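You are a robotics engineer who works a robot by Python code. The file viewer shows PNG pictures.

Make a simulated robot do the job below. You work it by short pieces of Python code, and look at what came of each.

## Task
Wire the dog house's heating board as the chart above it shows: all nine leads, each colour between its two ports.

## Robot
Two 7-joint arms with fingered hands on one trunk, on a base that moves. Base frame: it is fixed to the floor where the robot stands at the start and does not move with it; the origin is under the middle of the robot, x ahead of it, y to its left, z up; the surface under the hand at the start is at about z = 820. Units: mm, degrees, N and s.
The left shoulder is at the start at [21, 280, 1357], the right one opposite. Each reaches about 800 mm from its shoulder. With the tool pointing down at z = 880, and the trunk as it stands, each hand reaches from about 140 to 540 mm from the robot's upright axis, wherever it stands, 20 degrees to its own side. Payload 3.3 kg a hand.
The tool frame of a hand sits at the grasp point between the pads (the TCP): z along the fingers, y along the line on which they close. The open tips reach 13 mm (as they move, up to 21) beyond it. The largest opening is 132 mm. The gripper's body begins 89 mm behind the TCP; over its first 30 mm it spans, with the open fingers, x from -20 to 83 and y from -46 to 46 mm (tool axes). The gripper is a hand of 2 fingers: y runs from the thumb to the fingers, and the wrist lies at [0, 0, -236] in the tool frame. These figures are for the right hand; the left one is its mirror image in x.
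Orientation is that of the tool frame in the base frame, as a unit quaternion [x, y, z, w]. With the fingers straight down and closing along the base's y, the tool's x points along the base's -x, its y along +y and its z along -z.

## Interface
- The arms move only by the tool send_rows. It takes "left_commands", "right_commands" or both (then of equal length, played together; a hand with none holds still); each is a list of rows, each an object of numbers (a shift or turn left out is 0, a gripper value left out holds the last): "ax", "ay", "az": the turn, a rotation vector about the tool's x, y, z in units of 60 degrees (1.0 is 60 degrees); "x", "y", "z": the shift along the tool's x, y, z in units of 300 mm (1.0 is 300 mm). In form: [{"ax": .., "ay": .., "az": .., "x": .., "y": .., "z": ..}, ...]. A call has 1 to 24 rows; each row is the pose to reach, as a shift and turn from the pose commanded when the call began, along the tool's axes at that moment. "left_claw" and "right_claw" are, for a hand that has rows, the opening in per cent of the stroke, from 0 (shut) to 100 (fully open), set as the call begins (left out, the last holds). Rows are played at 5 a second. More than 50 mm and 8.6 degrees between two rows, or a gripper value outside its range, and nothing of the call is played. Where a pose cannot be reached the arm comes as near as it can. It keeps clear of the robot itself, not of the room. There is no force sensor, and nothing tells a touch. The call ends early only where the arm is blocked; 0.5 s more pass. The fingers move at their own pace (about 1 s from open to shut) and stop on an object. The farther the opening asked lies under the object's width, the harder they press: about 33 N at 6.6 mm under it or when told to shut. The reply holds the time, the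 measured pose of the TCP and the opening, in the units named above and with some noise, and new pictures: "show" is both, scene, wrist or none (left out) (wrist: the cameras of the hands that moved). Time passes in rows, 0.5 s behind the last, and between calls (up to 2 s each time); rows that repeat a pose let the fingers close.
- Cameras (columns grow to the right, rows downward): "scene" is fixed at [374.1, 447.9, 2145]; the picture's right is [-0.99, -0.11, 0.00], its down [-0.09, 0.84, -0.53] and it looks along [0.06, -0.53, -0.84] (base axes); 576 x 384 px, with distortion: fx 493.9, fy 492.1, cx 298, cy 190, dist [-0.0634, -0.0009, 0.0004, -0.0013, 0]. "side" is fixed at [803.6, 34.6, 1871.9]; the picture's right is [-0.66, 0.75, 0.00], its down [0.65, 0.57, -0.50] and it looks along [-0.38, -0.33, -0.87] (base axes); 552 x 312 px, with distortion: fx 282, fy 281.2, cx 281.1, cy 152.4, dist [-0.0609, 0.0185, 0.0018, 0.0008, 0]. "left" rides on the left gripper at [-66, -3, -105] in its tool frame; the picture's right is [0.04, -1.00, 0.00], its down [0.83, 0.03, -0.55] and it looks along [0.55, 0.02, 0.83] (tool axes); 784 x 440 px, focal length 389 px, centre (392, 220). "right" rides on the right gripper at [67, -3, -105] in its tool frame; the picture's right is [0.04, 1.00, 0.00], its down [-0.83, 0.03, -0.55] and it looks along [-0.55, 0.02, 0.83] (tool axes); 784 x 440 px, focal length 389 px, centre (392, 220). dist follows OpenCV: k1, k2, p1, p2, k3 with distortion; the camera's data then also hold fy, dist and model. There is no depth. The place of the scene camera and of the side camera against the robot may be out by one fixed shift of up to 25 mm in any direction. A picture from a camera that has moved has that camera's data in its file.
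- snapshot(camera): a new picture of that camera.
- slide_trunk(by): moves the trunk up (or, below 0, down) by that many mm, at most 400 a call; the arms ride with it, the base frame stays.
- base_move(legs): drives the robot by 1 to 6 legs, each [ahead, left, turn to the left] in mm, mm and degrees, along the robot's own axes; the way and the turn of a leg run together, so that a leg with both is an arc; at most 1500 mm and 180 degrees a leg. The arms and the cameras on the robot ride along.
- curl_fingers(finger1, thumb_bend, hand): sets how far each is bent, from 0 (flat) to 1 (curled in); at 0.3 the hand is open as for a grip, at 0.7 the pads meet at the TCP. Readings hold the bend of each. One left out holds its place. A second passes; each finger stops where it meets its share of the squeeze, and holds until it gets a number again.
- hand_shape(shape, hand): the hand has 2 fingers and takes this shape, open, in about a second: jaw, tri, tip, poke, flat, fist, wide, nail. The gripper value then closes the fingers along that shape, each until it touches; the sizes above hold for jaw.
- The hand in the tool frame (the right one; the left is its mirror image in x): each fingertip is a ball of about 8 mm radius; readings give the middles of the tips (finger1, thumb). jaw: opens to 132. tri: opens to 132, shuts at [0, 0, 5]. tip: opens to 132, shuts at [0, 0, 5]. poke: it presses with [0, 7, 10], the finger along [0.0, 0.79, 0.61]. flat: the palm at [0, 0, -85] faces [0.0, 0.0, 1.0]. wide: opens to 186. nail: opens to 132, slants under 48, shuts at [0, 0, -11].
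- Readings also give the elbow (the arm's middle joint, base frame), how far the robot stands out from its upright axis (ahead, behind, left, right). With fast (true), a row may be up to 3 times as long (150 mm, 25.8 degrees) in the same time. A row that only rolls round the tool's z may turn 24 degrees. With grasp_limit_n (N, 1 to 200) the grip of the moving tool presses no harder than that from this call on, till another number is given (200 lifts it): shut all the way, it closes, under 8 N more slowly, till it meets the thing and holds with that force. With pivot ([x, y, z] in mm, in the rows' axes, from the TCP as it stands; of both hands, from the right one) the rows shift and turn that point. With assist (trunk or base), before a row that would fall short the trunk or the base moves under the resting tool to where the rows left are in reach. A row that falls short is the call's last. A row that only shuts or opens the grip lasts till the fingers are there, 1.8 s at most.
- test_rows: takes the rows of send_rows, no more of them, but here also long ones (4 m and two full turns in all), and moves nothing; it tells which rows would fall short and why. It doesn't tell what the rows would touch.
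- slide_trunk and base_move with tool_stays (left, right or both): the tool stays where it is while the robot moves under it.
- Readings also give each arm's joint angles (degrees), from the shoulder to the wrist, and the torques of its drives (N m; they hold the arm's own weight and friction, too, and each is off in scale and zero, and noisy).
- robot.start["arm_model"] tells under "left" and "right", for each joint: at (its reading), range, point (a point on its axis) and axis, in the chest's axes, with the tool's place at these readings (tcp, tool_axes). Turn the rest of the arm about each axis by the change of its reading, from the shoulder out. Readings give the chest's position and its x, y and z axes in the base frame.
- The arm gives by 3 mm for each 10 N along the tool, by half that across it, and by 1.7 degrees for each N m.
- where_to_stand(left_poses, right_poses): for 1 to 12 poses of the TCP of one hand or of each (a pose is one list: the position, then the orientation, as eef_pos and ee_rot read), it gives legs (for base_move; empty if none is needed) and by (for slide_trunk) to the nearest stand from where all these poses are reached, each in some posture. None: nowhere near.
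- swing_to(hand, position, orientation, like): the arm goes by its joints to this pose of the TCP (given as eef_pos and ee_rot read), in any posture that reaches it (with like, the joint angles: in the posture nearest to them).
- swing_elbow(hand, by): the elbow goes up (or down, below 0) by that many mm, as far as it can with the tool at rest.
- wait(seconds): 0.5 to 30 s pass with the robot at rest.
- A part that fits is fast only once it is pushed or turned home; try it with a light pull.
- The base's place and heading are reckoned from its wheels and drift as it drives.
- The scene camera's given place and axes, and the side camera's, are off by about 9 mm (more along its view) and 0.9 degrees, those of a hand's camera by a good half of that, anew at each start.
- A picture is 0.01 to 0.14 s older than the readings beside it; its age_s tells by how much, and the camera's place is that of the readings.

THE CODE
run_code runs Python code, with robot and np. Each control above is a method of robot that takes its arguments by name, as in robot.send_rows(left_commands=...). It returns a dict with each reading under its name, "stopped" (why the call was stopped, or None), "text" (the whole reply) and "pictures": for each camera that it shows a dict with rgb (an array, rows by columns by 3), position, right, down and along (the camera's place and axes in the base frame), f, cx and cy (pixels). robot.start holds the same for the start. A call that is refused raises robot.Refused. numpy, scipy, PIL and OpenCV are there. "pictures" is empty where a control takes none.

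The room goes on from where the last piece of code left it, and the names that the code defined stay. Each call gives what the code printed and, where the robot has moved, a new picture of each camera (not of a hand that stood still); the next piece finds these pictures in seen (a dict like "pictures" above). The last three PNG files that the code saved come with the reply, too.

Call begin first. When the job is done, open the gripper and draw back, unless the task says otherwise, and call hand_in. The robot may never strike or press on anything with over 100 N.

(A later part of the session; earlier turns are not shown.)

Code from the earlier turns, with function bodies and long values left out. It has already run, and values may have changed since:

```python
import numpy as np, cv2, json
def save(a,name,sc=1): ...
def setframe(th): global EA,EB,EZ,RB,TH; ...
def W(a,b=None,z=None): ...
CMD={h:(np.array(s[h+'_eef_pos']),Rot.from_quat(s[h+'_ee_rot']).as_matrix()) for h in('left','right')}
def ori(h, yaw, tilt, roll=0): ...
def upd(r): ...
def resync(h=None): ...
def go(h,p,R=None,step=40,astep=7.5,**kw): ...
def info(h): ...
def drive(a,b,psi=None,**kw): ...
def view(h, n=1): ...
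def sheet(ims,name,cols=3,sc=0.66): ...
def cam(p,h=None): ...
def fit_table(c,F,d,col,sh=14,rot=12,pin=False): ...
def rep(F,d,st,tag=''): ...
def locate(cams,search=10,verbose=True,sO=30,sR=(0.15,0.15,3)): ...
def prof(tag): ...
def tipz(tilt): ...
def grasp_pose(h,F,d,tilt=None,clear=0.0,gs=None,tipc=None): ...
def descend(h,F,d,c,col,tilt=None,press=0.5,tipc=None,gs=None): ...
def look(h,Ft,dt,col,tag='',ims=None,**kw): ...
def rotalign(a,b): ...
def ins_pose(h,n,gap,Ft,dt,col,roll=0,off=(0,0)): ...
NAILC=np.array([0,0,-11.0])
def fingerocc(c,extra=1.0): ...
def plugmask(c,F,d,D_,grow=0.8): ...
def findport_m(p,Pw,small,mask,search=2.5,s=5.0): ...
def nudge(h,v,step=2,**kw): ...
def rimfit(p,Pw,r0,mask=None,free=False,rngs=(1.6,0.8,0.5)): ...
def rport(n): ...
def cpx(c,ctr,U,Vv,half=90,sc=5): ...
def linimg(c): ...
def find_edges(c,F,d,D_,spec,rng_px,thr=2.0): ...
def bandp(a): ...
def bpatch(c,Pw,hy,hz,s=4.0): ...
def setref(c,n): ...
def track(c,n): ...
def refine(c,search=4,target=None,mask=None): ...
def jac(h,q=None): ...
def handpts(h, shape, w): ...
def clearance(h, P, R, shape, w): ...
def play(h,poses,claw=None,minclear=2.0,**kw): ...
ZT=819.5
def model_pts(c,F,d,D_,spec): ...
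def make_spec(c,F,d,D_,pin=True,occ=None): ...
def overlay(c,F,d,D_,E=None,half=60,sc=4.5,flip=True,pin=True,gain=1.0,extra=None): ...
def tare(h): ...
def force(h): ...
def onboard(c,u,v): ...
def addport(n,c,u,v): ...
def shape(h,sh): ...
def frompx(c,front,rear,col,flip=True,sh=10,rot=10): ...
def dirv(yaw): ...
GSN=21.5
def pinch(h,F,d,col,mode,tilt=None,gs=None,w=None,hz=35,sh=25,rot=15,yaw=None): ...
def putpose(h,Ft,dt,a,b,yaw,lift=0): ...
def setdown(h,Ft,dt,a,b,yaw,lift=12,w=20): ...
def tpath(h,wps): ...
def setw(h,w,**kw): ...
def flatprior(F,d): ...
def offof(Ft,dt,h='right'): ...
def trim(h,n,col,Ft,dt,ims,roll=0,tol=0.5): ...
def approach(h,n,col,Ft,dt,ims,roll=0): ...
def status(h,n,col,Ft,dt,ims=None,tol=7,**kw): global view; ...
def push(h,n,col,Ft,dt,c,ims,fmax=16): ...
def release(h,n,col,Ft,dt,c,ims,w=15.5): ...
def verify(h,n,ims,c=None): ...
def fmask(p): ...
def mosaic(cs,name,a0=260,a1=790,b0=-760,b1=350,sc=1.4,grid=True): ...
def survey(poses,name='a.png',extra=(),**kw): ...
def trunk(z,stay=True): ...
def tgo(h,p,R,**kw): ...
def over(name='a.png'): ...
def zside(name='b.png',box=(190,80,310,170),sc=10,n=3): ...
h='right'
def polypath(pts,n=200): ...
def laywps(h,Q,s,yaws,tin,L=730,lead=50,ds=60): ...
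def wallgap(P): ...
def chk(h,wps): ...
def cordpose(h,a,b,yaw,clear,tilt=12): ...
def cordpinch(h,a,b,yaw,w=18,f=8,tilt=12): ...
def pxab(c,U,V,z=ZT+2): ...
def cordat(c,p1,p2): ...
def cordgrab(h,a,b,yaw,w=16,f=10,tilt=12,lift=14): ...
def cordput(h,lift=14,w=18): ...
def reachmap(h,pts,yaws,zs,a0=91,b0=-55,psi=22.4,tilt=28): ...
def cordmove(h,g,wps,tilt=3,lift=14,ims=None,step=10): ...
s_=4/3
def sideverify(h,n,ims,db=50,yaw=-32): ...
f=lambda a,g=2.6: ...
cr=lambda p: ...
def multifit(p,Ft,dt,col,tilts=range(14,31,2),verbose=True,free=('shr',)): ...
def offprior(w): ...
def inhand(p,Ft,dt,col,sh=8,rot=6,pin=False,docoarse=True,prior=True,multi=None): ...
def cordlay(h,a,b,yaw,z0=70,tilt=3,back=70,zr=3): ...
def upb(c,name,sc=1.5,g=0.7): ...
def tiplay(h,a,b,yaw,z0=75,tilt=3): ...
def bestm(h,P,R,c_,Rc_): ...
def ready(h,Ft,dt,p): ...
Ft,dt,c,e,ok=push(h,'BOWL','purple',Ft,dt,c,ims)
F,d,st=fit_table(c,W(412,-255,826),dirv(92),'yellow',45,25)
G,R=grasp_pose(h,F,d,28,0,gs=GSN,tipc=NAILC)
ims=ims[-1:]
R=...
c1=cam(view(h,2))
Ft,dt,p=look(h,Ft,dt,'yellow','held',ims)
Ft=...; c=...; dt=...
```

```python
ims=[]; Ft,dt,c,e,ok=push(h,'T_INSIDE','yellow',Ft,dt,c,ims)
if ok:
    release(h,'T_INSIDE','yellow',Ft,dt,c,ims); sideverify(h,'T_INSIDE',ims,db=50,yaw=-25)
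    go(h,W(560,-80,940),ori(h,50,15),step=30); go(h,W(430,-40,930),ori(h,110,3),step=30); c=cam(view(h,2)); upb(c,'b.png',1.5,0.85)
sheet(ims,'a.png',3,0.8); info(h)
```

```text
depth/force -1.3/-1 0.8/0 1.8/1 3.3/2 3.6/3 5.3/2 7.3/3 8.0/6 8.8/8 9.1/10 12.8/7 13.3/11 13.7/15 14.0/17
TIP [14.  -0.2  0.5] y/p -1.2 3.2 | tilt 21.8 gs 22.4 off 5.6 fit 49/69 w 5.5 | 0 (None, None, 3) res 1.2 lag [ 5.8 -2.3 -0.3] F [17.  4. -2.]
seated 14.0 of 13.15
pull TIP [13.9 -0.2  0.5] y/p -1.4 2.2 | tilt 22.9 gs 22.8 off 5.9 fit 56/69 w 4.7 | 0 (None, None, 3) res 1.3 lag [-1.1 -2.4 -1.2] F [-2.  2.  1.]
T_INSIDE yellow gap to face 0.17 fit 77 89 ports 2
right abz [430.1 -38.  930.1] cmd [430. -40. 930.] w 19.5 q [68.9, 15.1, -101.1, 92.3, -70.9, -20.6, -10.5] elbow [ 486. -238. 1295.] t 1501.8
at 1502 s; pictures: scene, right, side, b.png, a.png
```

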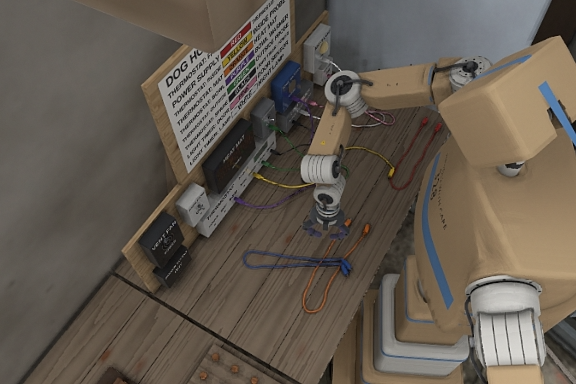

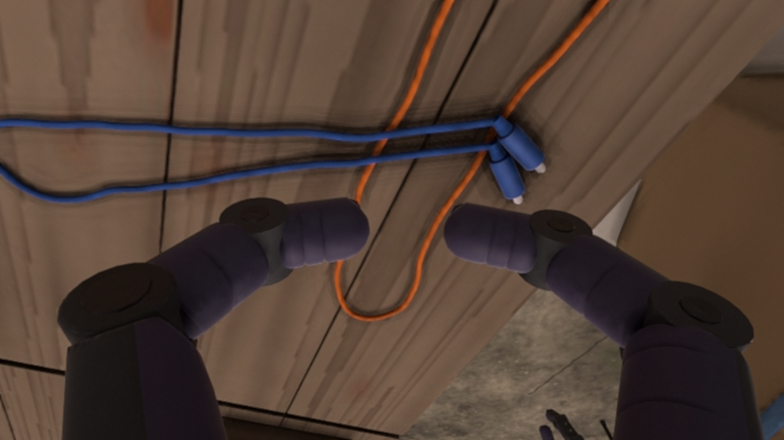

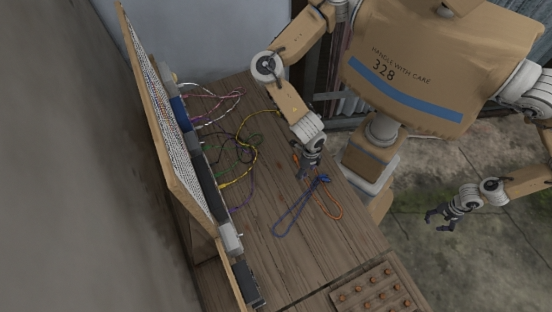

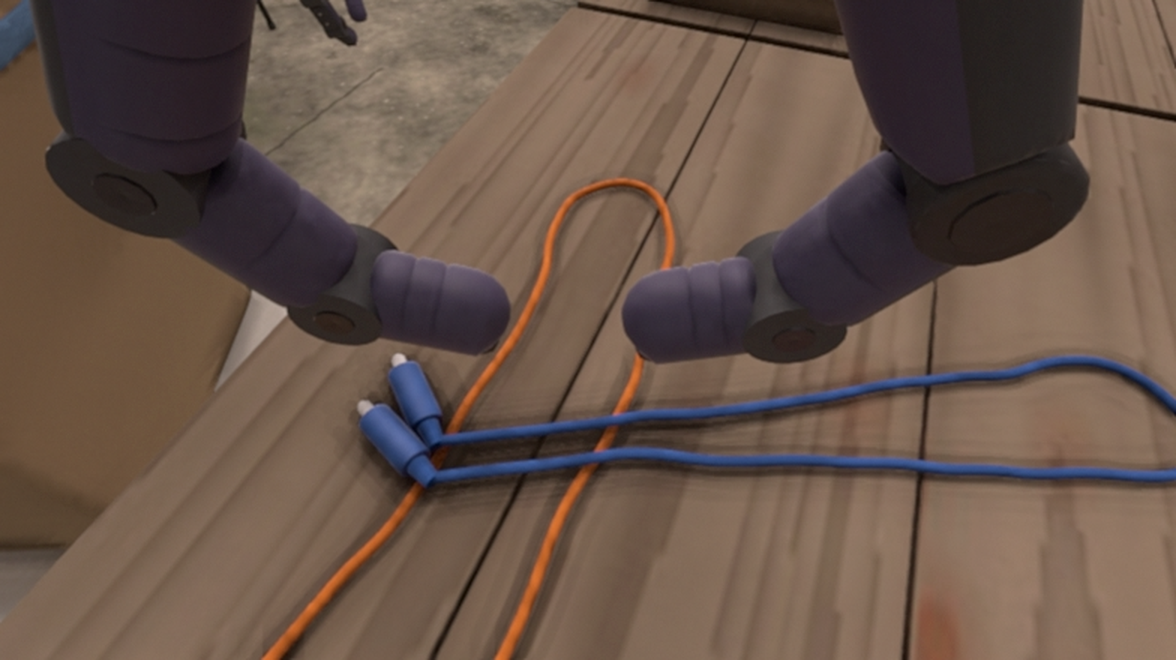

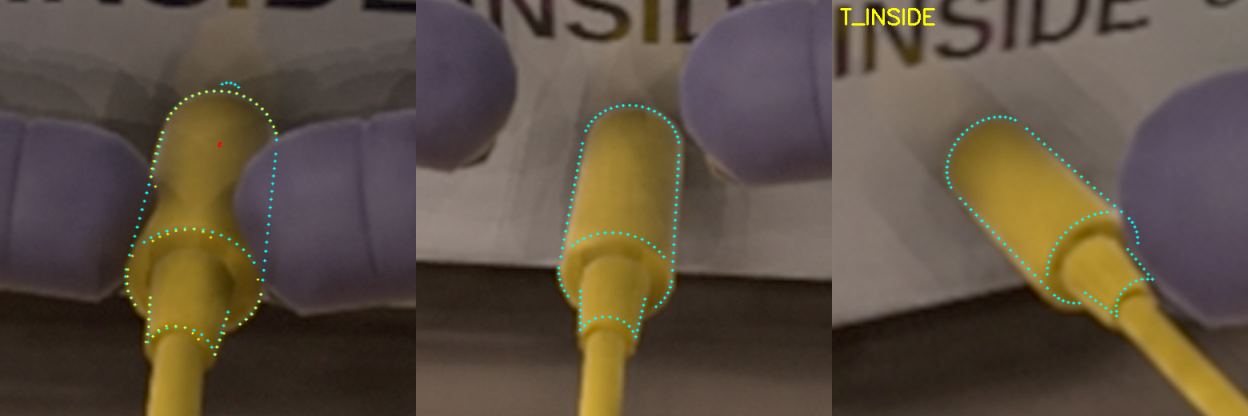

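```python
print(pxab(c,430*s_,482*s_,ZT+6),pxab(c,437*s_,440*s_,ZT+6))
a_,b_,y_=cordat(c,(990*s_,470*s_),(900*s_,464*s_)); y_=y_%360; print(pxab(c,945*s_,378*s_))
yy=y_-180
wps=[cordpose(h,a_,b_,yy,30,3),cordpose(h,a_,b_,yy,0,3),cordpose(h,a_+30,b_-45,yy-5,25,3),cordpose(h,a_+95,b_-60,yy-5,14,3)]; chk(h,wps)
```

```text
[375.64641226 -45.45296303] [369.23382275 -30.15612081]
cord [548.  34.] -162
[546.32780586  75.1218248 ]
[549.  34. 849.] e 0.0 m 12 [ 48. -11. -31.  16. -28. -57. -30.] elbow [ 399. -141. 1232.] wall 622 823
[549.  34. 819.] e 13.3 m 2 [ 48. -17. -16.   4.   0. -52. -61.] elbow [ 388. -121. 1241.] wall 639 823
[579. -11. 844.] e 0.0 m 6 [ 52.  -7. -35.   8. -34. -49. -23.] elbow [ 421. -152. 1247.] wall 617 788
[644. -26. 833.] e 37.3 m 16 [ 42.  -6.  -7.  27.   0. -67. -70.] elbow [ 403. -176. 1209.] wall 589 789
right hand would fall short: row 2, 4 (row 2: the arm would meet the robot's body; short by 25.0 mm and 0.0 degrees; the last pose is in reach with the trunk moved by -150.0 mm; with assist the robot looks for a place from which the rows are in reach)
at 1502 s; pictures: scene, side
```

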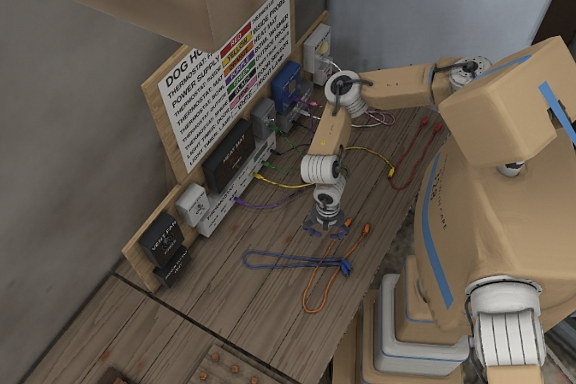

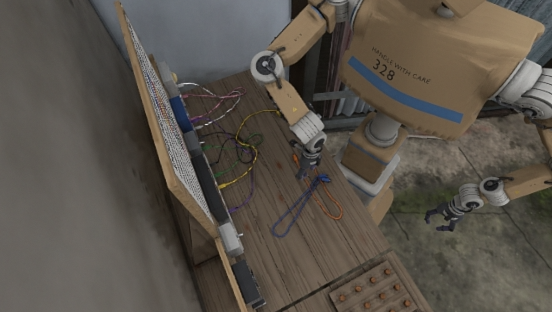

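```python
go(h,W(500,-140,960),ori(h,50,10),step=30); drive(93,-59,45); trunk(1360)
tgo(h,W(500,20,900),ori(h,20,8),step=30); c=cam(view(h,2)); info(h); upb(c,'a.png',1.5,0.85)
c2=None
locate([c],sR=(0.05,0.05,0.3))
```

```text
base [ 90. -61.] 44.7 [380.0, 295.0, 570.0, 515.0]
chest z 1360.7
right abz [499.1  18.9 901.5] cmd [500.  20. 900.] w 19.5 q [72.9, 30.1, -104.6, 102.5, -71.0, -27.5, 96.1] elbow [ 567. -151. 1277.] t 1509.1
locate [2] shift [ 1.1 -1.5 -2. ] rot [ 0.   -0.   -0.05] max res 0.2 O [ 757.1 -269.1  862.2]
at 1509 s; pictures: scene, right, left, side, a.png
```

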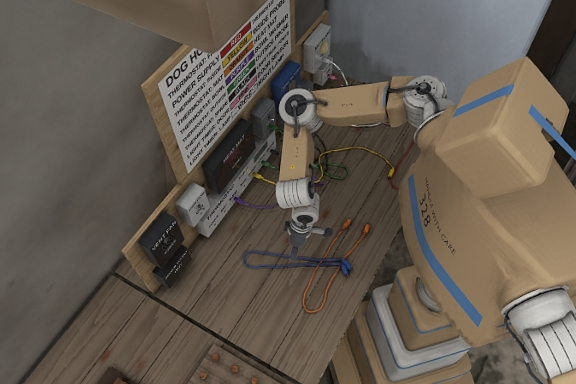

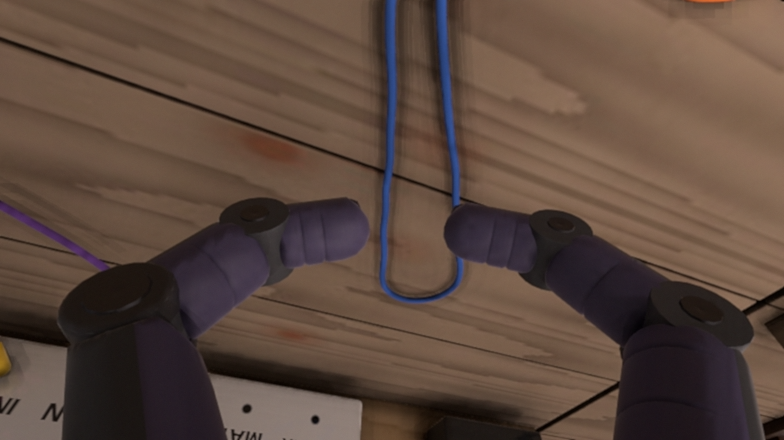

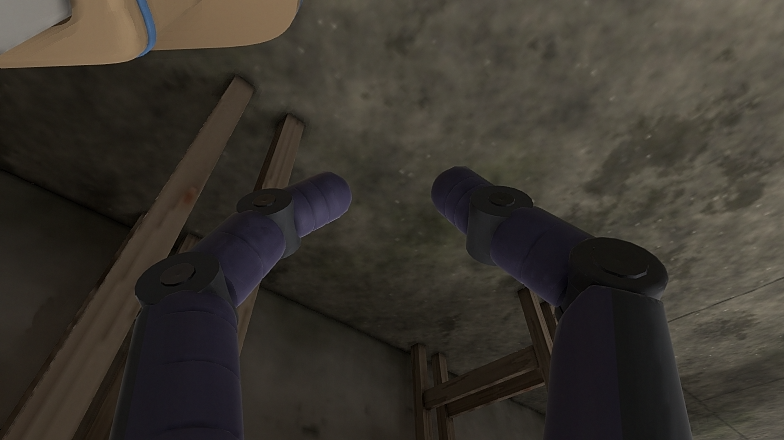

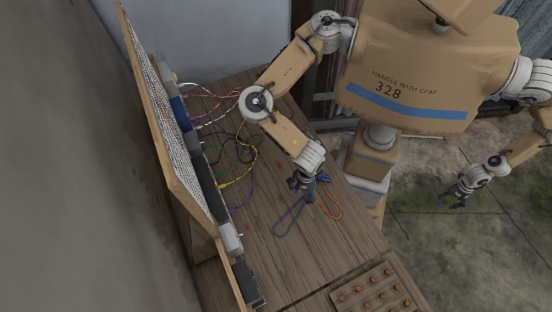

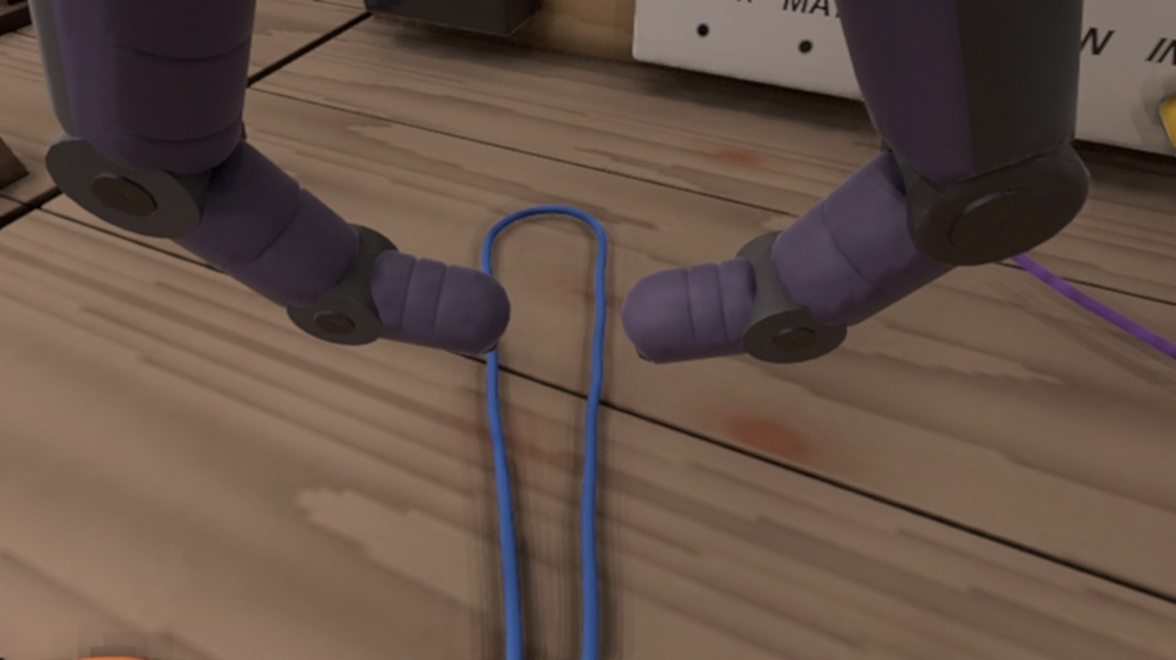

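```python
a_,b_,y_=cordat(c,(588*s_,480*s_),(592*s_,420*s_))
wps=[cordpose(h,a_,b_,y_,0,10),cordpose(h,a_+30,b_-15,y_,40,10),cordpose(h,a_+115,b_-10,y_,14,10)]; chk(h,wps)
cordmove(h,(a_,b_,y_),[(a_+30,b_-20,y_,40),(a_+115,b_-10,y_,14)],tilt=10)
tgo(h,W(500,-40,930),ori(h,100,3),step=30); c=cam(view(h,2)); upb(c,'a.png',1.5,0.85)
```

```text
cord [521.  23.] 19
[522.  24. 819.] e 0.0 m 29 [  62.   28. -106.   83.  -55.  -31.   77.] elbow [ 542. -153. 1228.] wall 646 790
[552.   9. 859.] e 0.0 m 23 [  66.   35. -102.   90.  -61.  -29.   77.] elbow [ 561. -180. 1253.] wall 626 783
[637.  14. 833.] e 0.0 m 31 [  64.   32. -100.   64.  -53.  -17.   55.] elbow [ 554. -170. 1243.] wall 634 809
every row is in reach
F [ 0.  0. -1.]
at 1527 s; pictures: scene, right, side, a.png
```

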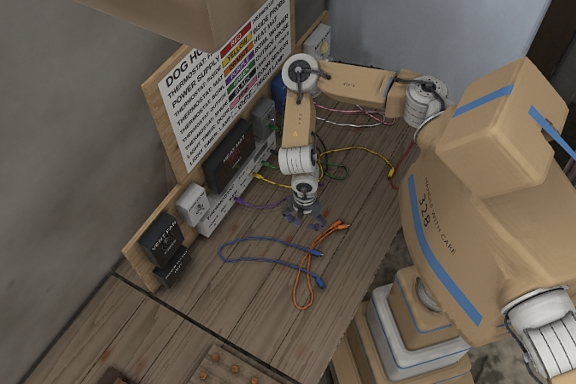

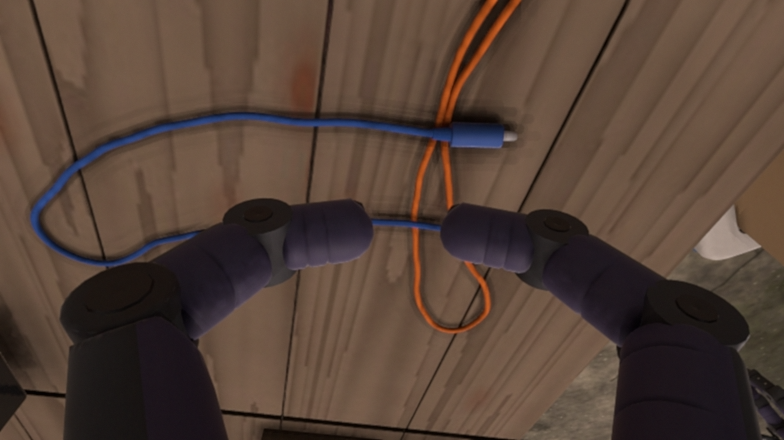

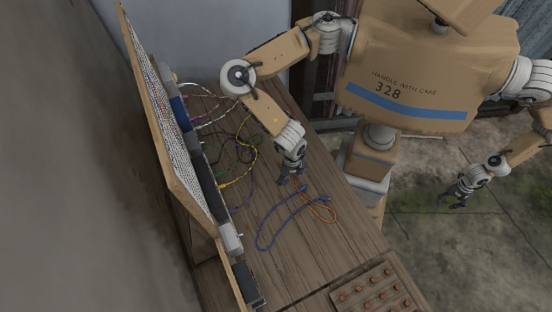

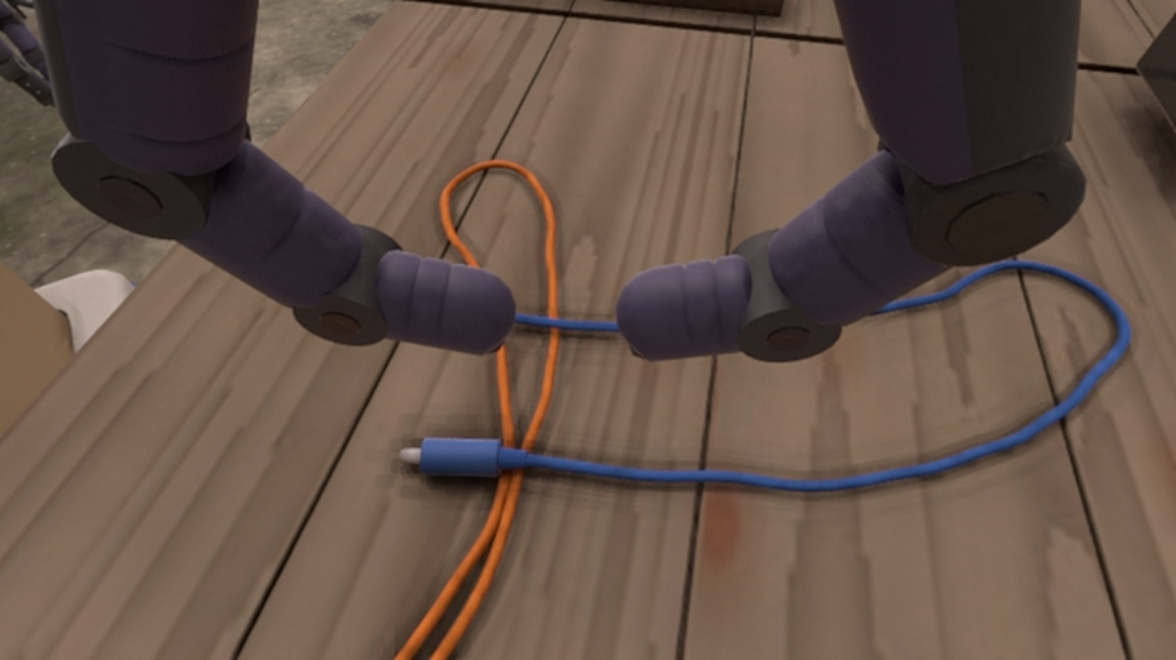

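```python
def tiplay(h,a,b,yaw,z0=75,tilt=3,rev=False):
    u=np.array([np.cos(np.radians(yaw)),np.sin(np.radians(yaw))]); k=z0/75
    for bk,z in [(0,z0),(3,z0-14),(12,z0-24),(26,42*k),(42,28*k),(58,14),(68,6)]:
        x=np.array([a,b])-u*bk; go(h,*cordpose(h,x[0],x[1],yaw+180*rev,z,tilt),step=7)
    return x
print(pxab(c,525*s_,459*s_,ZT+6))
a_,b_,y_=cordat(c,(600*s_,468*s_),(680*s_,476*s_))
wps=[cordpose(h,a_,b_,y_,30,3),cordpose(h,a_,b_,y_,0,3),cordpose(h,a_+10,b_,y_,80,3),cordpose(h,560,-20,95,80,3),cordpose(h,610,-10,180,76,0),cordpose(h,542,-10,180,6,0)]; chk(h,wps)
```

```text
[476.85405086 -24.70639976]
cord [519. -19.] 6
[519. -19. 849.] e 0.0 m 20 [ 62.  37. -99.  92. -64. -26.  90.] elbow [ 560. -194. 1241.] wall 612 766
[519. -19. 819.] e 0.0 m 25 [ 59.  35. -99.  86. -59. -26.  85.] elbow [ 551. -190. 1224.] wall 613 766
[529. -19. 899.] e 0.0 m 12 [ 68.  40. -97. 100. -72. -22.  96.] elbow [ 572. -200. 1270.] wall 609 769
[560. -19. 899.] e 0.0 m 22 [  75.   44. -106.   94.  -61.  -13.   -2.] elbow [ 581. -213. 1294.] wall 599 769
[610. -10. 894.] e 0.0 m 23 [  78.   38. -110.   77.  -61.   -3.  -95.] elbow [ 577. -181. 1300.] wall 629 802
[542. -10. 824.] e 0.0 m 28 [  65.   33. -107.   79.  -55.  -14.  -91.] elbow [ 558. -173. 1246.] wall 632 785
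every row is in reach
at 1527 s; pictures: scene, side
```

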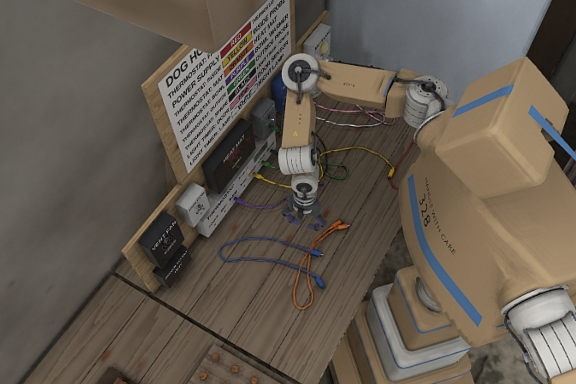

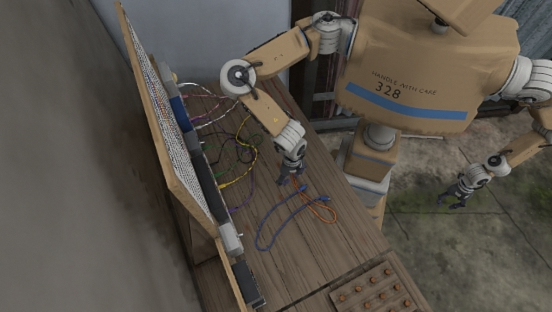

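```python
a_,b_,y_=cordat(c,(1040*s_,267*s_),(1105*s_,297*s_)); 
print([pxab(c,u*s_,v*s_).round(0) for u,v in [(880,310),(950,290),(1010,264),(1070,278),(1125,330),(1090,385),(1050,420)]])
tgo(h,W(600,90,900),ori(h,30,12),step=30); c=cam(view(h,2)); upb(c,'a.png',1.0,0.85)
```

```text
cord [698. 115.] -29
[array([611.,  79.]), array([643.,  98.]), array([673., 121.]), array([698., 117.]), array([713.,  90.]), array([691.,  57.]), array([671.,  36.])]
at 1530 s; pictures: scene, right, side, a.png
```

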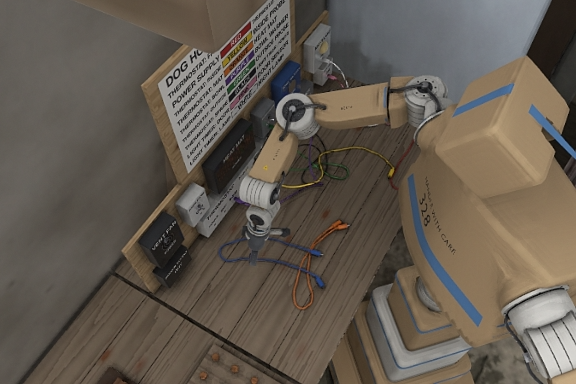

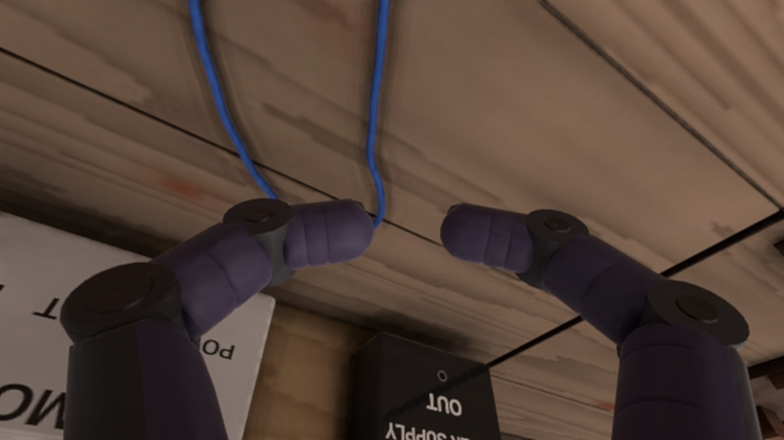

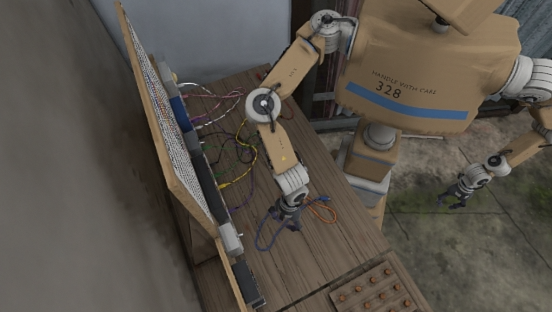

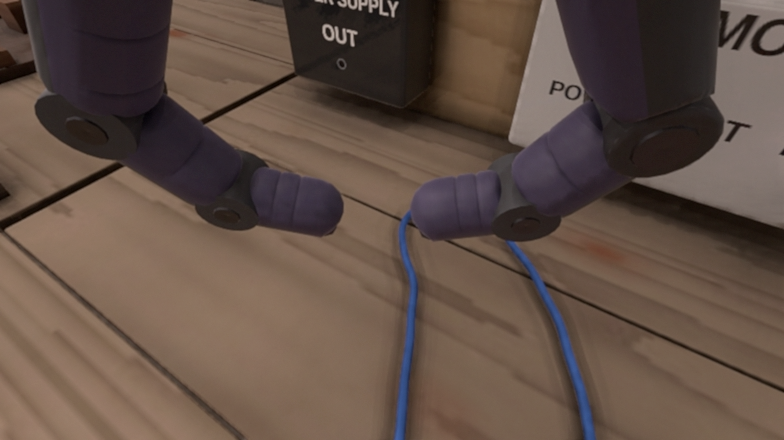

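```python
a_,b_,y_=cordat(c,(413*2,285*2),(402*2,235*2))
g=(a_,b_,y_); way=[(610,190,50,25),(490,240,80,14)]
chk(h,[cordpose(h,*g,0,24)]+[cordpose(h,a,b,y,z,24) for a,b,y,z in way])
```

```text
cord [650. 106.] 40
[654. 109. 821.] e 0.0 m 37 [  63.   22. -109.   53.  -32.  -18.   35.] elbow [ 531. -126. 1228.] wall 671 850
[613. 193. 846.] e 0.0 m 32 [  64.    9. -104.   41.  -37.  -15.   25.] elbow [ 496.  -69. 1231.] wall 716 913
[491. 244. 835.] e 0.0 m 25 [  62.    3. -104.   45.  -35.  -12.    4.] elbow [ 468.  -49. 1219.] wall 729 923
every row is in reach
at 1530 s; pictures: scene, side
```

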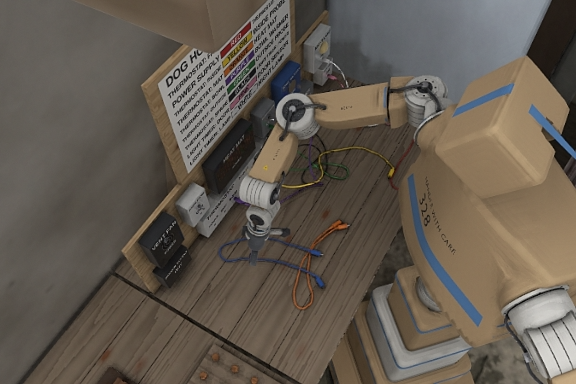

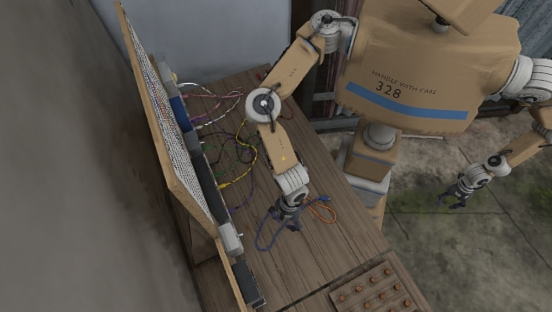

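```python
cordmove(h,g,[(610,180,55,25),(500,220,85,14)],tilt=24)
cs2=[]
for a,b,z,y,t in [(470,60,960,90,3),(470,-170,960,90,3)]:
    if tgo(h,W(a,b,z),ori(h,y,t),step=30) is not None:
        if not cs2: upd(robot.hand_shape(shape='wide',hand=h))
        c_=cam(view(h,2)); c_['shape']='wide'; cs2.append(c_)
mosaic(cs2,'a.png',a0=270,a1=720,b0=-260,b1=350,sc=1.8)
```

```text
F [ 0.  0. -1.]
at 1552 s; pictures: scene, right, side, a.png
```

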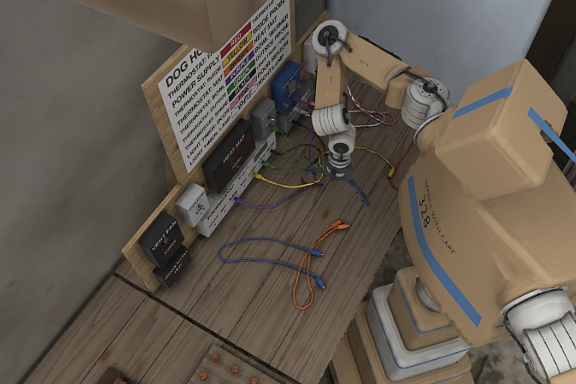

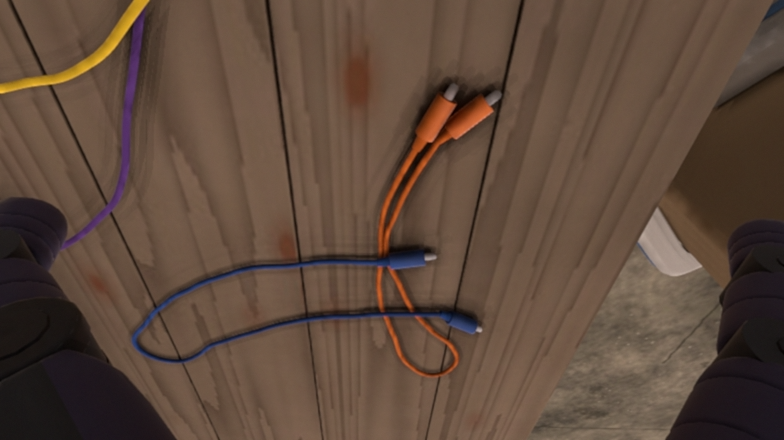

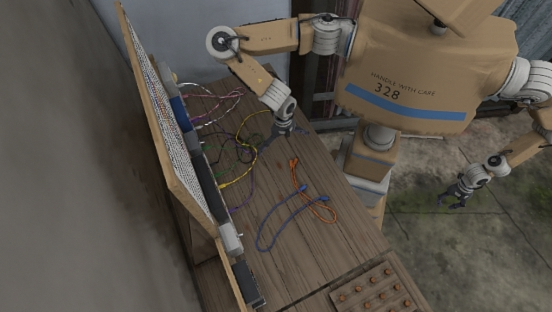

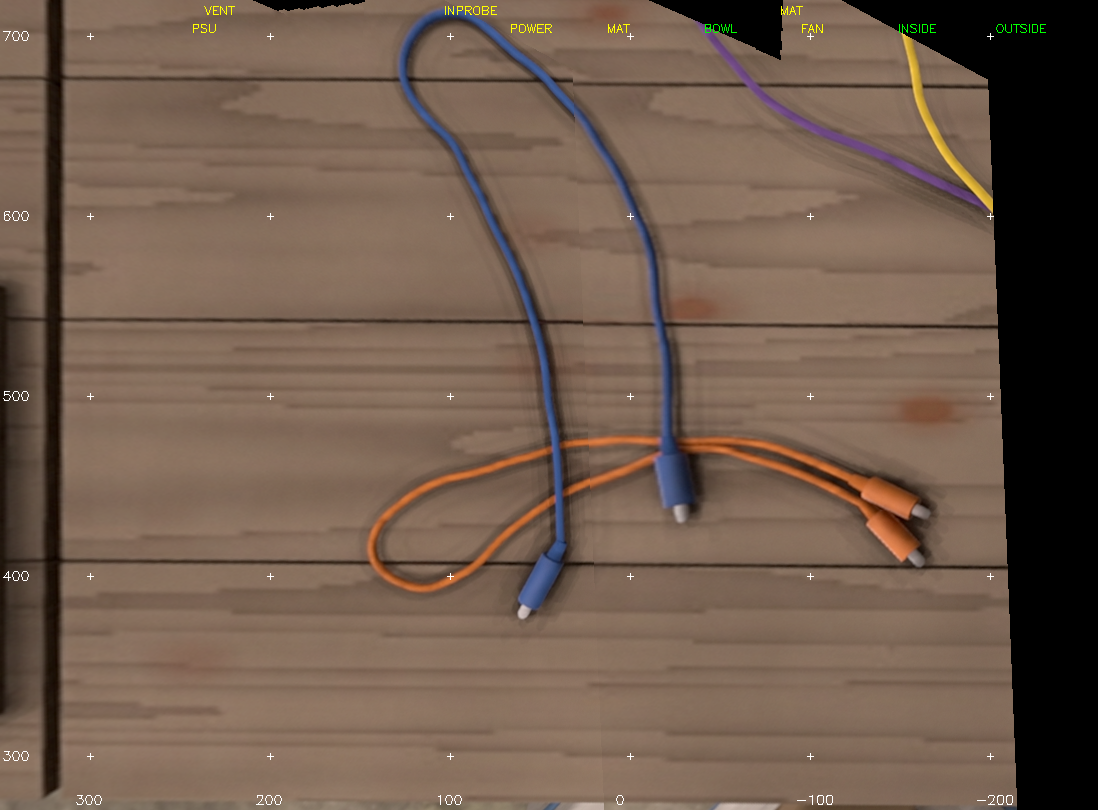

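```python
go(h,W(540,-20,960),ori(h,60,8),step=30); shape(h,'nail')
chk(h,[cordpose(h,*g,30,10),cordpose(h,*g,0,10),cordpose(h,610,180,55,25,20),cordpose(h,500,220,85,14,24)])
c1=cordgrab(h,*g,tilt=10); go(h,*cordpose(h,635,135,45,25,14),step=10,astep=4); c2=cam(view(h,1))
save(np.hstack([c1['rgb'][::-1,::-1],c2['rgb'][::-1,::-1]]),'a.png')
```

```text
[652. 107. 849.] e 0.0 m 28 [  69.   11. -109.   30.  -51.    3.   30.] elbow [ 509.  -72. 1246.] wall 717 893
[652. 107. 819.] e 0.0 m 12 [  65.    2. -134.   16.  -39.   23.   45.] elbow [ 472.  -53. 1216.] wall 726 893
[612. 183. 845.] e 0.0 m 32 [  66.    9. -104.   38.  -42.   -9.   20.] elbow [ 497.  -67. 1233.] wall 719 914
[500. 224. 835.] e 0.0 m 31 [  62.    9. -102.   52.  -35.  -12.   -2.] elbow [ 490.  -72. 1217.] wall 712 907
every row is in reach
F [ 0.  0. -1.]
at 1566 s; pictures: scene, right, side, a.png
```

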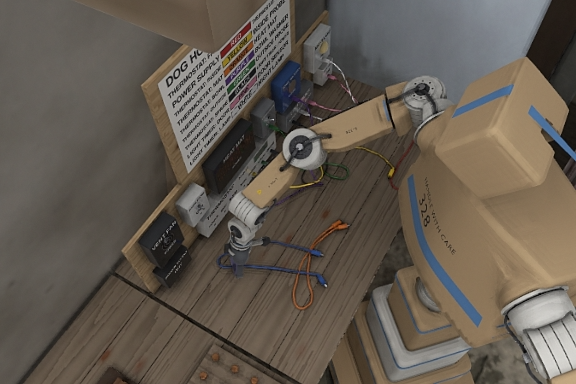

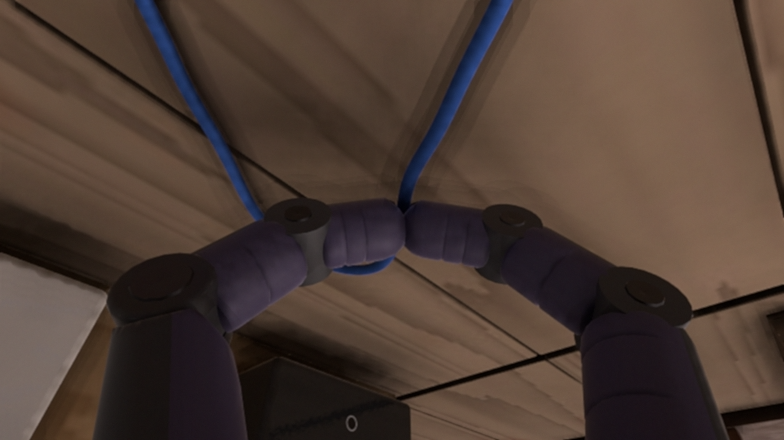

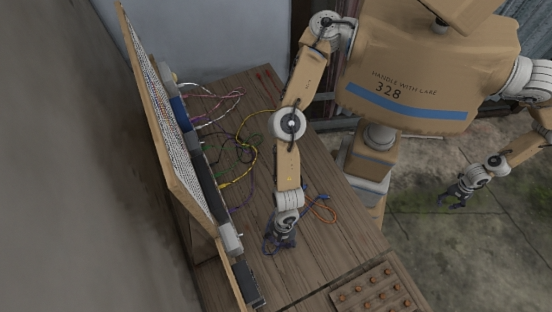

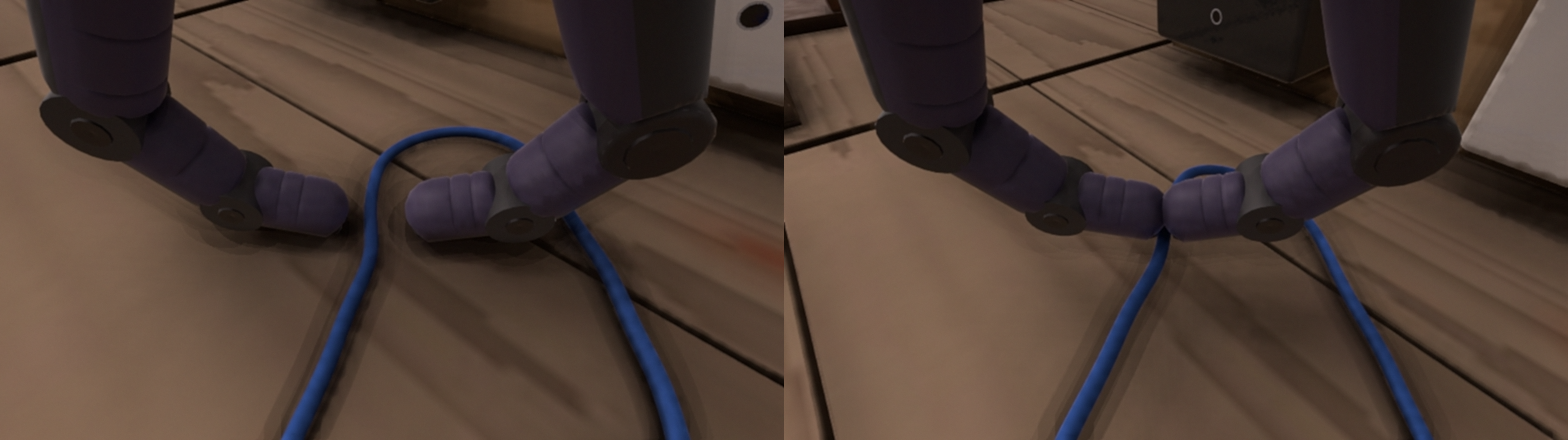

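```python
trunk(1470)
way=[(600,110,45,110,12),(540,60,45,240,15),(490,30,50,330,20),(520,60,45,400,22),(650,70,10,400,25),(650,70,0,345,25),(590,100,-15,280,22),(490,160,-15,150,15),(420,200,-20,14,10)]
chk(h,[cordpose(h,a,b,y,z,t) for a,b,y,z,t in way])
```

```text
chest z 1397.3
[602. 112. 930.] e 0.0 m 19 [ 64.  24. -82.  63. -65. -26.  31.] elbow [ 542. -127. 1282.] wall 672 876
[ 542.   62. 1060.] e 0.0 m 6 [ 89.  36. -98. 112. -78. -19.  74.] elbow [ 581. -166. 1389.] wall 645 802
[ 492.   33. 1150.] e 0.0 m 5 [ 111.   36. -104.  138.  -78.  -10.   96.] elbow [ 571. -175. 1484.] wall 633 741
[ 523.   63. 1220.] e 0.0 m 9 [ 125.   34. -108.  128.  -75.    3.   93.] elbow [ 548. -185. 1542.] wall 618 775
[ 655.   71. 1221.] e 0.0 m 7 [ 124.   26. -122.   96.  -76.    4.  100.] elbow [ 539. -148. 1539.] wall 651 850
[ 655.   70. 1166.] e 0.0 m 8 [ 116.   22. -123.   93.  -75.   -0.  111.] elbow [ 542. -119. 1508.] wall 680 866
[ 594.   99. 1100.] e 0.0 m 7 [ 106.    9. -122.   84.  -77.    2.  131.] elbow [ 516.  -53. 1464.] wall 737 904
[493. 159. 970.] e 0.0 m 12 [  84.   -7. -119.   60.  -72.   -3.  130.] elbow [ 456.    6. 1355.] wall 778 937
[422. 199. 833.] e 19.3 m 2 [ 41. -21. -37.  20.  -4. -68.  20.] elbow [ 349.  -18. 1212.] wall 729 961
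right hand would fall short: row 9 (row 9: the arm would meet the robot's body; short by 99.0 mm and 5.0 degrees; the last pose is in reach with the trunk moved by -200.0 mm; with assist the robot looks for a place from which the rows are in reach)
at 1569 s; pictures: scene, left, side
```

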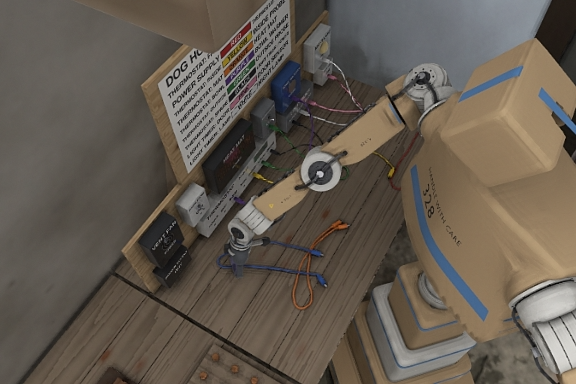

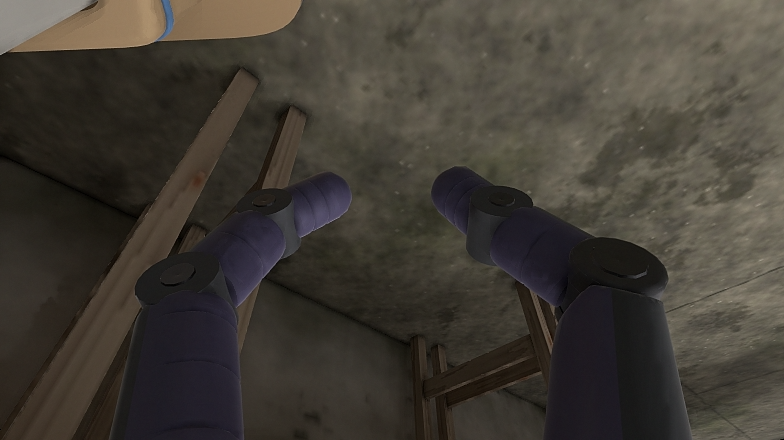

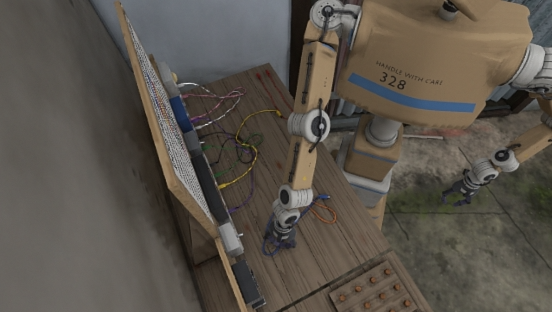

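```python
resync(); info(h)
way=[(600,110,50,110,14),(545,60,65,240,20),(495,30,85,330,25),(520,50,105,400,28),(640,50,130,400,28),(645,45,140,350,25),(600,80,145,280,22),(500,150,150,150,18),(420,205,150,14,12)]
chk(h,[cordpose(h,a,b,y,z,t) for a,b,y,z,t in way])
```

```text
right abz [637.5 135.3 843.8] cmd [637.5 135.3 843.8] w 0.0 q [61.7, -1.7, -135.2, 13.7, -34.6, 19.6, 43.7] elbow [ 455.  -48. 1241.] t 1568.1
[602. 112. 930.] e 0.0 m 22 [ 64.  27. -83.  68. -62. -26.  26.] elbow [ 547. -139. 1282.] wall 662 867
[ 547.   63. 1060.] e 0.0 m 8 [ 78.  45. -85. 115. -76. -24.  45.] elbow [ 586. -213. 1354.] wall 600 778
[ 495.   35. 1151.] e 0.0 m 6 [ 95.  56. -86. 137. -74.  -9.  41.] elbow [ 588. -264. 1417.] wall 551 718
[ 519.   55. 1221.] e 0.0 m 12 [105.  58. -86. 122. -71.  13.  10.] elbow [ 582. -281. 1449.] wall 533 746
[ 637.   54. 1221.] e 0.0 m 7 [ 113.   43. -111.   67.  -76.   42.  -56.] elbow [ 577. -210. 1480.] wall 600 807
[ 641.   48. 1171.] e 0.0 m 12 [ 109.   38. -120.   62.  -71.   46.  -68.] elbow [ 577. -181. 1467.] wall 628 824
[ 597.   82. 1100.] e 0.0 m 19 [  99.   35. -114.   70.  -64.   33.  -61.] elbow [ 578. -160. 1430.] wall 649 858
[497. 152. 970.] e 0.0 m 28 [  81.   17. -109.   63.  -56.   17.  -55.] elbow [ 538.  -80. 1344.] wall 717 911
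[418. 206. 834.] e 13.7 m 2 [  61.  -18. -145.   18.  -32.   35.  -36.] elbow [ 386.   -4. 1246.] wall 752 950
right hand would fall short: row 9 (row 9: the arm would meet the robot's body; short by 25.0 mm and 1.0 degrees; the last pose is in reach with the trunk moved by -100.0 mm; with assist the robot looks for a place from which the rows are in reach)
at 1569 s; pictures: scene, side
```

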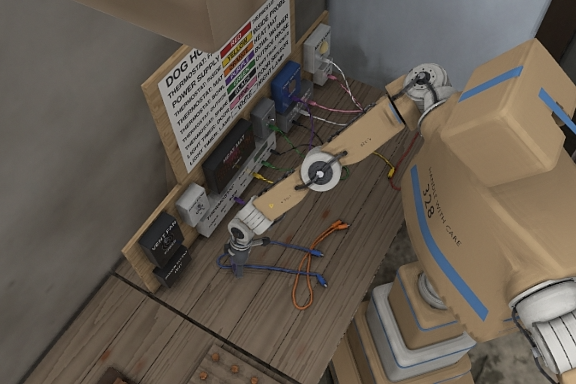

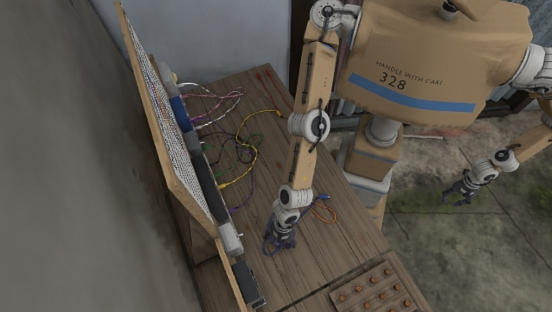

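```python
for a,b,y,z,t in way[:4]: go(h,*cordpose(h,a,b,y,z,t),step=14,astep=5)
upd(robot.wait(seconds=1)); info(h); over('a.png')
```

```text
right abz [ 517.6   55.7 1222.4] cmd [ 518.7   55.  1221. ] w 0.0 q [113.2, 56.9, -96.4, 122.6, -65.6, 13.4, 12.2] elbow [ 583. -288. 1469.] t 1578.7
at 1579 s; pictures: scene, right, side, a.png
```

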